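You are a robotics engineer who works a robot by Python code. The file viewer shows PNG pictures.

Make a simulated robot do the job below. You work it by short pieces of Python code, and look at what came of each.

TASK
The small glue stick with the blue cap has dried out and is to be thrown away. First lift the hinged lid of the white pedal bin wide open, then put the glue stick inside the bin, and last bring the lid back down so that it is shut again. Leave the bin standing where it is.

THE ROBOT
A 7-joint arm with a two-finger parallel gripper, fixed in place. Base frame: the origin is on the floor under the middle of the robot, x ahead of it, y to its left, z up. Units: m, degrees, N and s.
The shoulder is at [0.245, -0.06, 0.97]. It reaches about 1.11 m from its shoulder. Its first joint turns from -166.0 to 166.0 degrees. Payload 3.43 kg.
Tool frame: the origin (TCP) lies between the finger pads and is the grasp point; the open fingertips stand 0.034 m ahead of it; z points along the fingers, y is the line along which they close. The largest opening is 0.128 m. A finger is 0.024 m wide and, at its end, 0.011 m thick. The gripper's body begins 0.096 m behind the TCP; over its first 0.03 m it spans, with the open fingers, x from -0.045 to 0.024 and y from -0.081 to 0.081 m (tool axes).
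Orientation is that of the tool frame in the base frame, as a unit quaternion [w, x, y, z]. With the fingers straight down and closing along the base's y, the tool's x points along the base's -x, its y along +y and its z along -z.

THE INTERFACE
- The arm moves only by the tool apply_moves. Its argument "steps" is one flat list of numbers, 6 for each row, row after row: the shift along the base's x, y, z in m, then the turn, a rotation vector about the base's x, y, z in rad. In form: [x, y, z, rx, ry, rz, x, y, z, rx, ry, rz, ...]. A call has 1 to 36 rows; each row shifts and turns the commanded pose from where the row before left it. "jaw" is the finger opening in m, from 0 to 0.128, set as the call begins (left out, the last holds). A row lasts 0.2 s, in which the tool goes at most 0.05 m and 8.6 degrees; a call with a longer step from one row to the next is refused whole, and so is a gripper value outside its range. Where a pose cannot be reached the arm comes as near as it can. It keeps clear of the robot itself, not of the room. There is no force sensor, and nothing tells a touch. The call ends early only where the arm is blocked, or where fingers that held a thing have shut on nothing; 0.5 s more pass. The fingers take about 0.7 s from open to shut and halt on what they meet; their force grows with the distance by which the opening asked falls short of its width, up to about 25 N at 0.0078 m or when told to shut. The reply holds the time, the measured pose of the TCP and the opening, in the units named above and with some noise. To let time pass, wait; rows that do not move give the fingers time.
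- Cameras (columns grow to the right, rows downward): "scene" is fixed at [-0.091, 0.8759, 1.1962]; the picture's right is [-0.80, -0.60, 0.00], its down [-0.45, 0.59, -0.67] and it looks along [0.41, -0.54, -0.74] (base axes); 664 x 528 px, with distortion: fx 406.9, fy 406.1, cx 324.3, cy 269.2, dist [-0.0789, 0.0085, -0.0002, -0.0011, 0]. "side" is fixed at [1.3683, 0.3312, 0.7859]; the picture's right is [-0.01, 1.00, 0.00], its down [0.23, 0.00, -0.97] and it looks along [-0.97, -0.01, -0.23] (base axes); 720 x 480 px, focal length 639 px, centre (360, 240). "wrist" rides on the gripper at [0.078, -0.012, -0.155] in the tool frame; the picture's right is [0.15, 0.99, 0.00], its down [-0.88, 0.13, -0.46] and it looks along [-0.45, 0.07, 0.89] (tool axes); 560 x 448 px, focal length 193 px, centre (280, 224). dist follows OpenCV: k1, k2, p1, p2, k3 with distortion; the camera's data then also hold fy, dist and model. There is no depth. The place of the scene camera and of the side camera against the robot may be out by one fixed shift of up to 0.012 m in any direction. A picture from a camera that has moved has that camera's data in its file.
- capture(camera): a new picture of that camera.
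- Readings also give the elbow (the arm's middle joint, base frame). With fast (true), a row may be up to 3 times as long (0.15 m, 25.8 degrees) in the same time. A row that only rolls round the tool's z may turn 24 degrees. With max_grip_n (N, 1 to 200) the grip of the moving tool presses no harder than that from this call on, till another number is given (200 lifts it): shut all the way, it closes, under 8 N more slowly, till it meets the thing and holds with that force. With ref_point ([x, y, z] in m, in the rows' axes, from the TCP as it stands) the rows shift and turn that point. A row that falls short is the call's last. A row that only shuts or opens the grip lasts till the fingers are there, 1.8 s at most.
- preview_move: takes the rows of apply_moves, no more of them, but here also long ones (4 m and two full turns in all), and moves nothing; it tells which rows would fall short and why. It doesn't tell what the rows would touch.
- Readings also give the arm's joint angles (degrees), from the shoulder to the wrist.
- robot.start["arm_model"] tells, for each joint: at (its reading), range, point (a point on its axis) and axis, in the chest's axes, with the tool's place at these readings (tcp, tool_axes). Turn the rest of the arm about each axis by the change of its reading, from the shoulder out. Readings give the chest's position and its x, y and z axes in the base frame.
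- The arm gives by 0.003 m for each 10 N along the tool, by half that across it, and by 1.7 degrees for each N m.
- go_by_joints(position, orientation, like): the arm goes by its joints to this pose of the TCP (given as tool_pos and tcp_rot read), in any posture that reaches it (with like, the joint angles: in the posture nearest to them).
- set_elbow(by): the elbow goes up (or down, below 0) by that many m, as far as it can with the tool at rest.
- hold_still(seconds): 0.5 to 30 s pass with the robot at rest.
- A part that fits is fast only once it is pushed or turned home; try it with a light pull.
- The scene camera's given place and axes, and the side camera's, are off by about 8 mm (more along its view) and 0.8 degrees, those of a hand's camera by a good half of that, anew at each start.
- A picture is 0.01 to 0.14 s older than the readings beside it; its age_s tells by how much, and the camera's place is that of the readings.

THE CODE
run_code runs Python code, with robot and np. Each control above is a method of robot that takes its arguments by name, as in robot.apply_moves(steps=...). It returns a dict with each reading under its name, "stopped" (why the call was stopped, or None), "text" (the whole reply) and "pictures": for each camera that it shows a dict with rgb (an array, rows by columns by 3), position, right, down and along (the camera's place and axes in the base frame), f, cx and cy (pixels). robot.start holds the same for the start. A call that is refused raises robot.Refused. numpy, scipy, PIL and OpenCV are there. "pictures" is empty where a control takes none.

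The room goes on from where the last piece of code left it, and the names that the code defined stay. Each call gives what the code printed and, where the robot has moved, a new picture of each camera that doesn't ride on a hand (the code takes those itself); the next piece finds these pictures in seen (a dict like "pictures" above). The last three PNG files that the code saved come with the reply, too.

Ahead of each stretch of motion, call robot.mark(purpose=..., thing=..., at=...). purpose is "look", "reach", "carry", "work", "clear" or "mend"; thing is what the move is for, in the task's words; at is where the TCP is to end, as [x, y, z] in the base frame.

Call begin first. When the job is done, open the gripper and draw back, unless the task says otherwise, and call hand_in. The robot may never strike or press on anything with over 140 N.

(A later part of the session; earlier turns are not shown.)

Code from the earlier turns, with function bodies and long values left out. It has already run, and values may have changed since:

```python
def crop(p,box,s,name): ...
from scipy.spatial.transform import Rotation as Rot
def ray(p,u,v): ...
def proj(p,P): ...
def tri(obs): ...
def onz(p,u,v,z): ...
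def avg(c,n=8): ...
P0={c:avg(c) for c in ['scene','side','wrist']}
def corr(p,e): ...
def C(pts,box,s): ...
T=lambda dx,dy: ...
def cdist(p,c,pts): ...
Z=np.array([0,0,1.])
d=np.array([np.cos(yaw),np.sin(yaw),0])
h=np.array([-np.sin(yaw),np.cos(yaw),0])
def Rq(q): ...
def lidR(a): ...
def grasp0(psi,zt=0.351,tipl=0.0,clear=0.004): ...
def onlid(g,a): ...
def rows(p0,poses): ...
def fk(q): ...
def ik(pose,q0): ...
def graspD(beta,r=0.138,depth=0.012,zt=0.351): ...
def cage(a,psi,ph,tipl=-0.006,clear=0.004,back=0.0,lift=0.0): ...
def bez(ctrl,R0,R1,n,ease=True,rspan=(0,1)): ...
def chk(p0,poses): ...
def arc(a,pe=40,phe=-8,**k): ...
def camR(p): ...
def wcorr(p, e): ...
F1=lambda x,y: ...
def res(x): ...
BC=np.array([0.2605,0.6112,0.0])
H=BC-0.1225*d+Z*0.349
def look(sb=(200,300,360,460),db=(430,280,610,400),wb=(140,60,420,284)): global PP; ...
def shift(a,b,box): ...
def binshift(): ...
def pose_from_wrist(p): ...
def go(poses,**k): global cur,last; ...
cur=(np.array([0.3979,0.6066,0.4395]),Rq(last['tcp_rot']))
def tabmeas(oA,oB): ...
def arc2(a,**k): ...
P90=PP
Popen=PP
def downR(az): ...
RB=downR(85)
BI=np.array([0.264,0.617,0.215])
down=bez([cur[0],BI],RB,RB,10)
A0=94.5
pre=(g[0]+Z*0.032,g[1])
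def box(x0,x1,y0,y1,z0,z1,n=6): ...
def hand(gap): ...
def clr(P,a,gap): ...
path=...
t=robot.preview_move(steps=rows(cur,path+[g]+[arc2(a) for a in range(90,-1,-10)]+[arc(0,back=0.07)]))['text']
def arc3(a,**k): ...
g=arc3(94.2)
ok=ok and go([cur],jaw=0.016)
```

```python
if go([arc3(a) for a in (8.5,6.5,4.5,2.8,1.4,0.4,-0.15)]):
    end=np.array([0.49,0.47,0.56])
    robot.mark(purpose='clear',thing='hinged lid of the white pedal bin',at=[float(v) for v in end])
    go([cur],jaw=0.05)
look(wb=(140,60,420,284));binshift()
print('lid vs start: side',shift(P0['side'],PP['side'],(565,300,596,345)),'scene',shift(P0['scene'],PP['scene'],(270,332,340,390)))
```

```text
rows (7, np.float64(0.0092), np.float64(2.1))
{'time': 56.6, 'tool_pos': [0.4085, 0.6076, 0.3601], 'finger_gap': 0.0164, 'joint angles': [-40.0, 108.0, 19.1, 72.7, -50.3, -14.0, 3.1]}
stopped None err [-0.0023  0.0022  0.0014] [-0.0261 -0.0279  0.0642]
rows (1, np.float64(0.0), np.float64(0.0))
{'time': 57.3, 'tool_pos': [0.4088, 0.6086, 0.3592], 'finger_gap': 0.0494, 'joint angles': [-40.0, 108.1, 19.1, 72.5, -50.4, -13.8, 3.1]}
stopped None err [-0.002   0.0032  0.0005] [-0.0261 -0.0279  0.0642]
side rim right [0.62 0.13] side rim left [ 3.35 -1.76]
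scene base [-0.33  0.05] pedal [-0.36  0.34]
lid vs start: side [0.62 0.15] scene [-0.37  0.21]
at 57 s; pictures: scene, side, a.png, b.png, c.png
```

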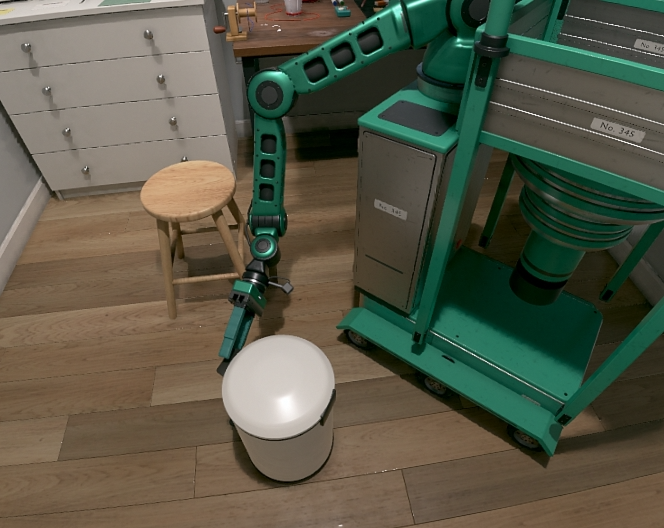

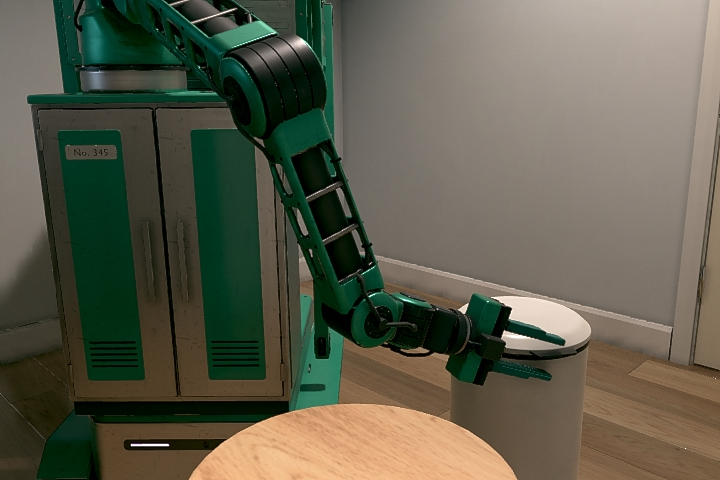

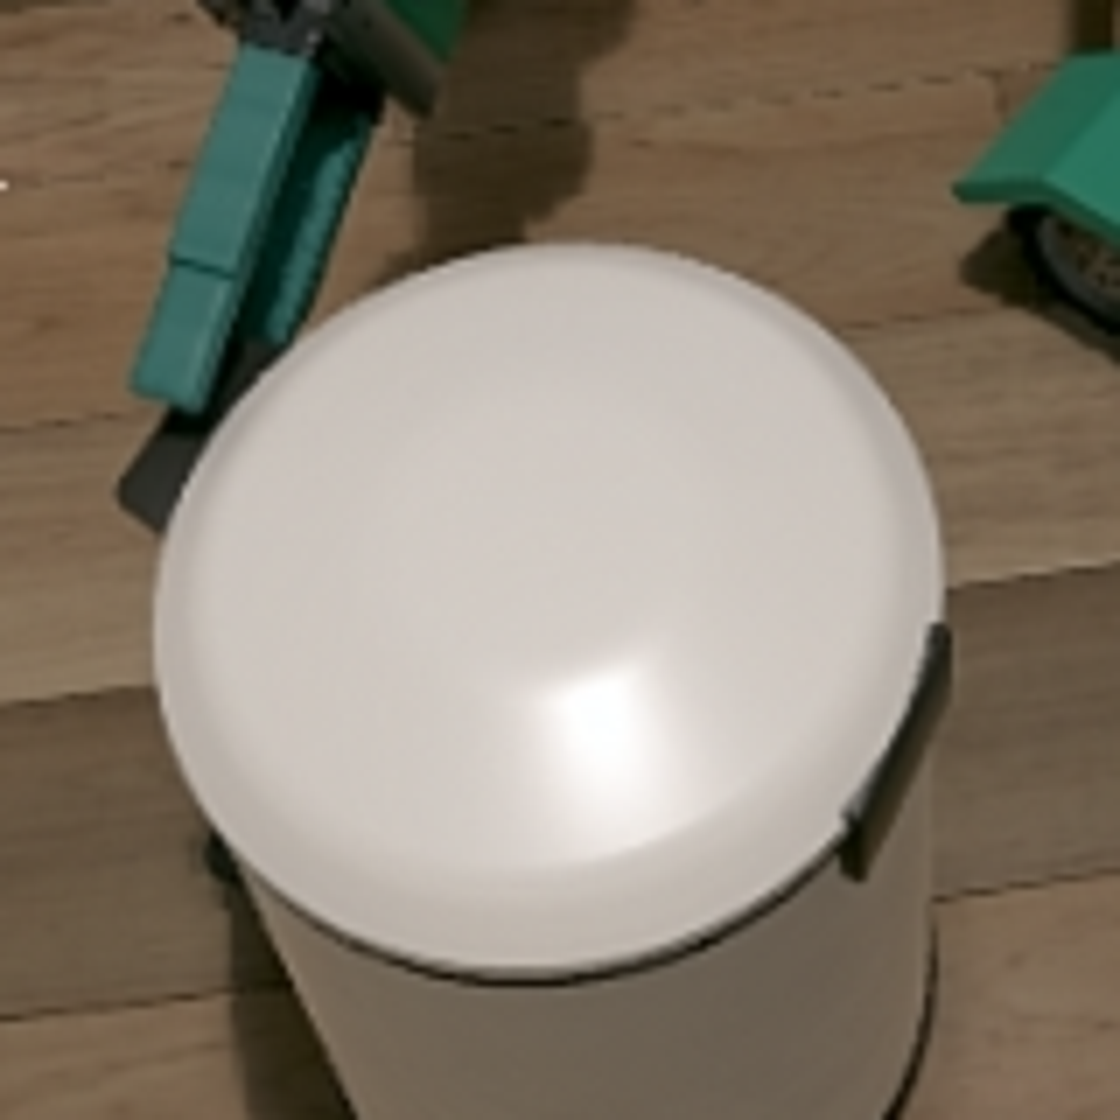

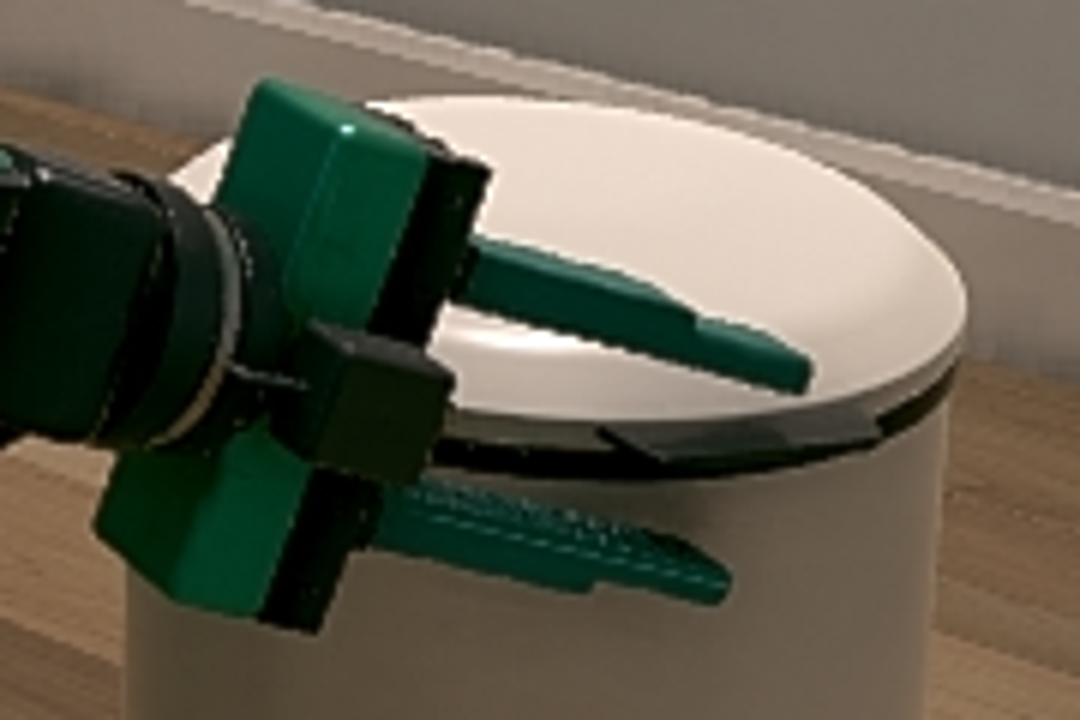

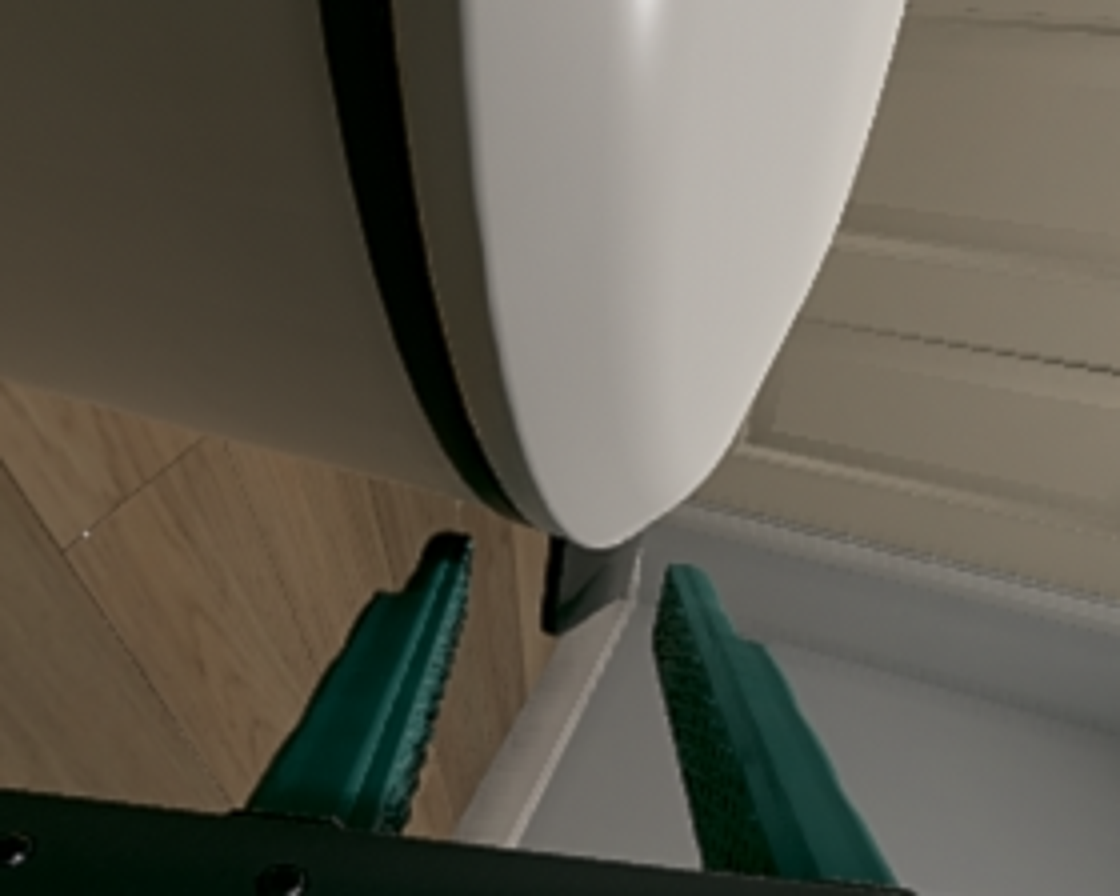

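```python
end=np.array([0.50,0.49,0.52])
Rend=Rot.from_rotvec(cur[1].apply([1,0,0])*np.radians(12))*cur[1]
path=bez([cur[0],cur[0]+0.045*d-0.06*h+0.005*Z,[0.485,0.52,0.40],end],cur[1],Rend,9,rspan=(0.3,1))
for P in path: print(P[0],clr(P,0,0.05))
t=robot.preview_move(steps=rows(cur,path))['text'];print(t)
if t.startswith('every'):
    robot.mark(purpose='clear',thing='hinged lid of the white pedal bin',at=[float(v) for v in end])
    go(path)
    look(sb=(200,320,360,500),db=(430,270,610,400),wb=(0,0,560,448));binshift()
    print('lid vs start: side',shift(P0['side'],PP['side'],(500,335,596,362)),'scene',shift(P0['scene'],PP['scene'],(270,332,340,390)),'stool',shift(P0['scene'],PP['scene'],(135,175,200,320)))
```

```text
[0.4216 0.5958 0.3601] [0.009, 0.016, 0.017]
[0.438  0.5799 0.3648] [0.025, 0.021, 0.034]
[0.4563 0.5598 0.3765] [0.045, 0.038, 0.055]
[0.4719 0.5394 0.3978] [0.068, 0.064, 0.076]
[0.4828 0.5223 0.426 ] [0.091, 0.091, 0.1]
[0.4901 0.5094 0.4561] [0.11, 0.119, 0.123]
[0.495  0.5    0.4838] [0.128, 0.143, 0.145]
[0.4982 0.4936 0.5061] [0.145, 0.163, 0.163]
[0.5  0.49 0.52] [0.155, 0.175, 0.175]
every row is in reach
rows (9, np.float64(0.0347), np.float64(2.5))
{'time': 59.7, 'tool_pos': [0.4994, 0.4913, 0.5202], 'finger_gap': 0.0494, 'joint angles': [-32.7, 77.4, 8.8, 107.4, -48.0, -15.3, 4.0]}
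stopped None err [-0.0006  0.0013  0.0002] [-0.2284  0.0508  0.0166]
side rim right [0.57 0.16] side rim left [0.45 0.14]
scene base [-0.33  0.05] pedal [-0.35  0.34]
lid vs start: side [0.67 0.16] scene [-0.45  0.07] stool [-0. -0.]
at 60 s; pictures: scene, side, a.png, b.png, c.png
```

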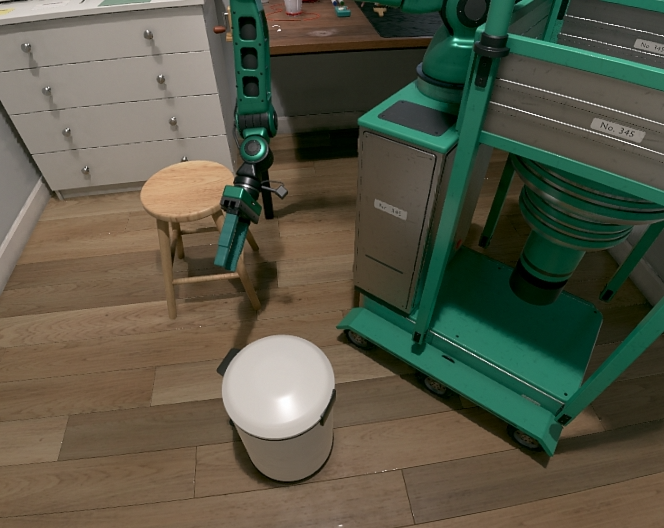

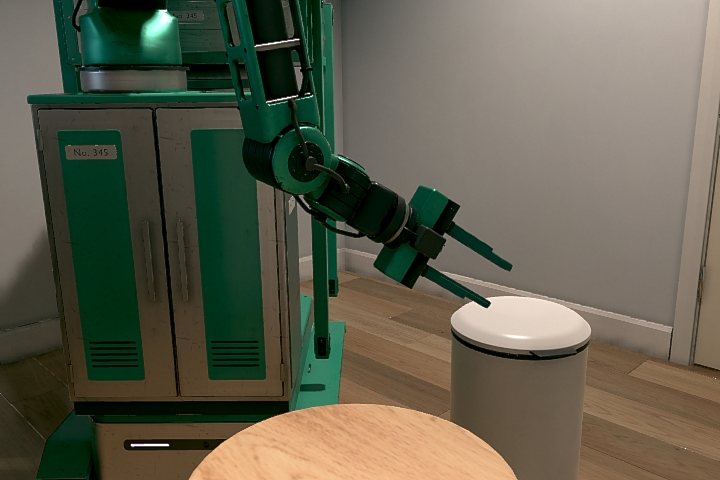

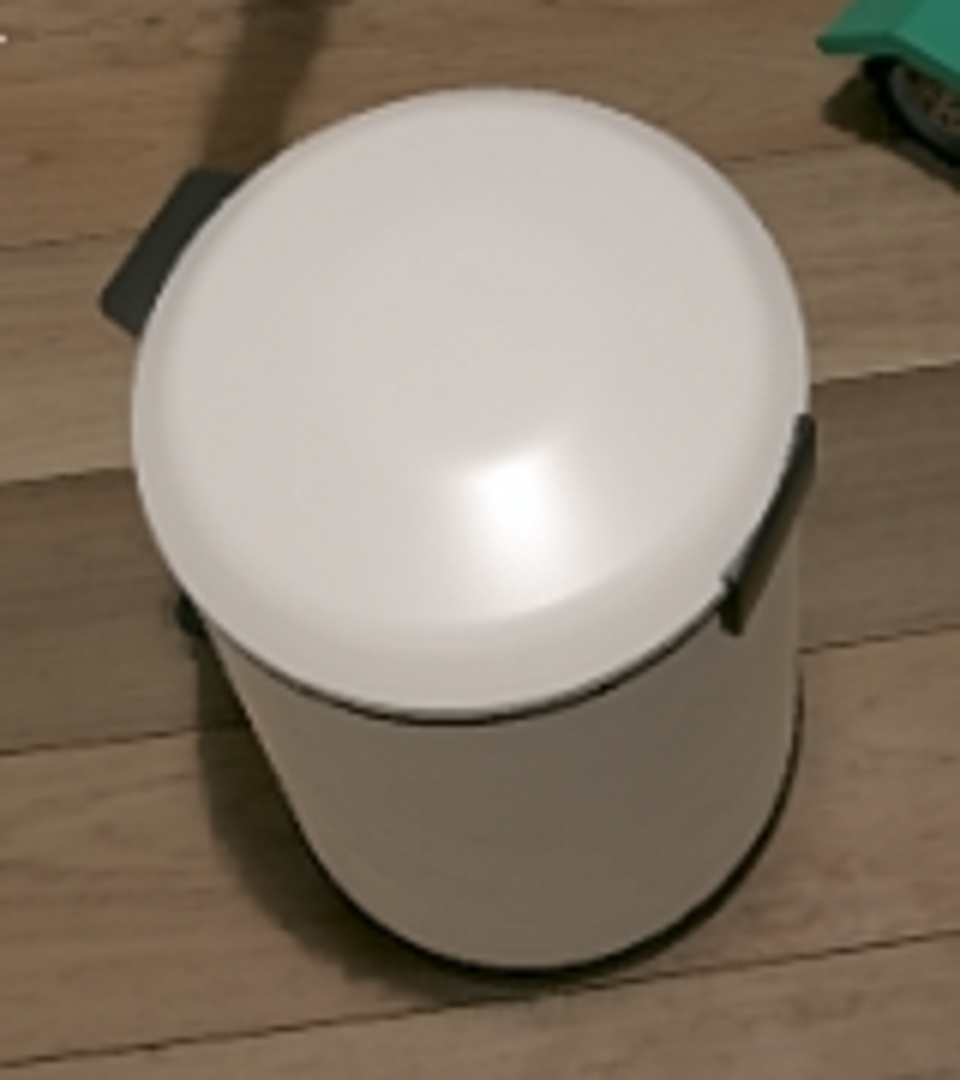

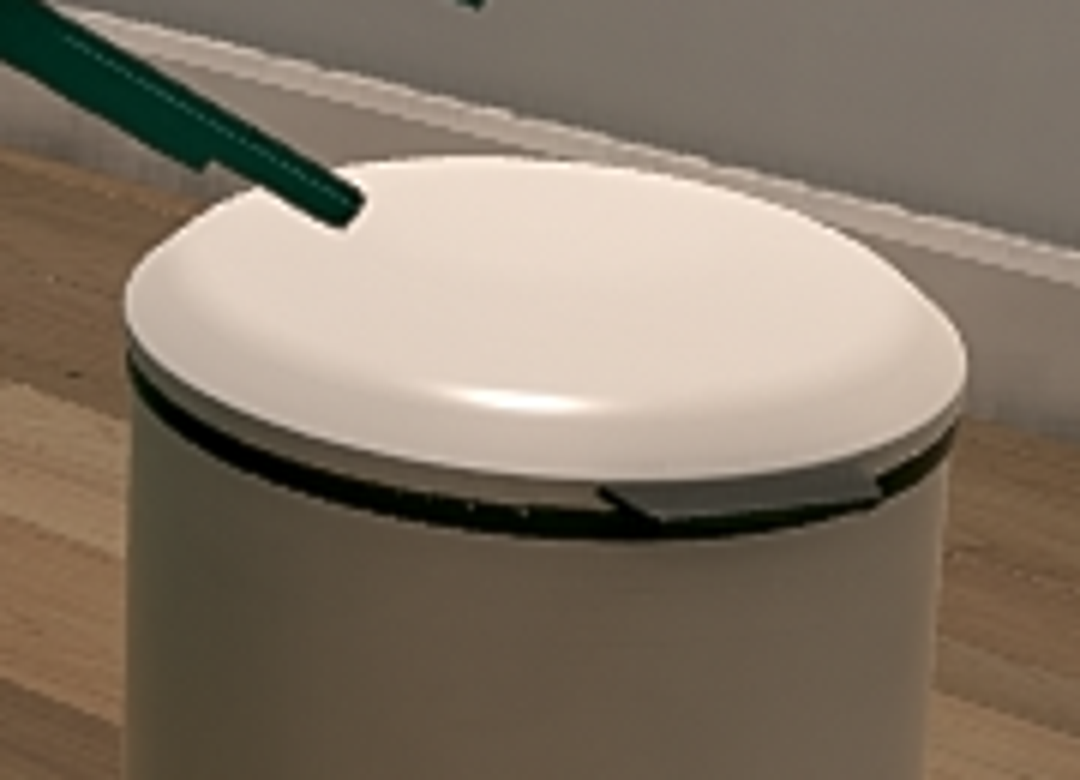

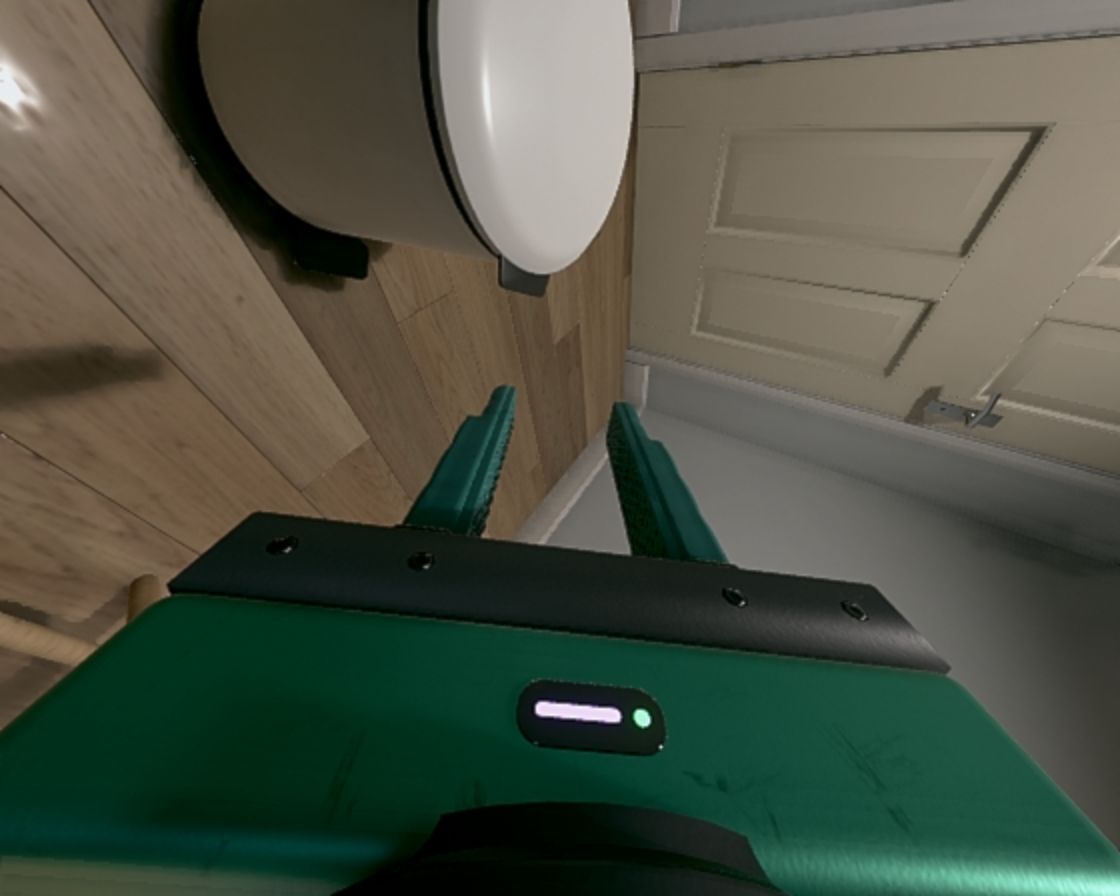

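Request:
hand_in()

```text
Handed in.
```

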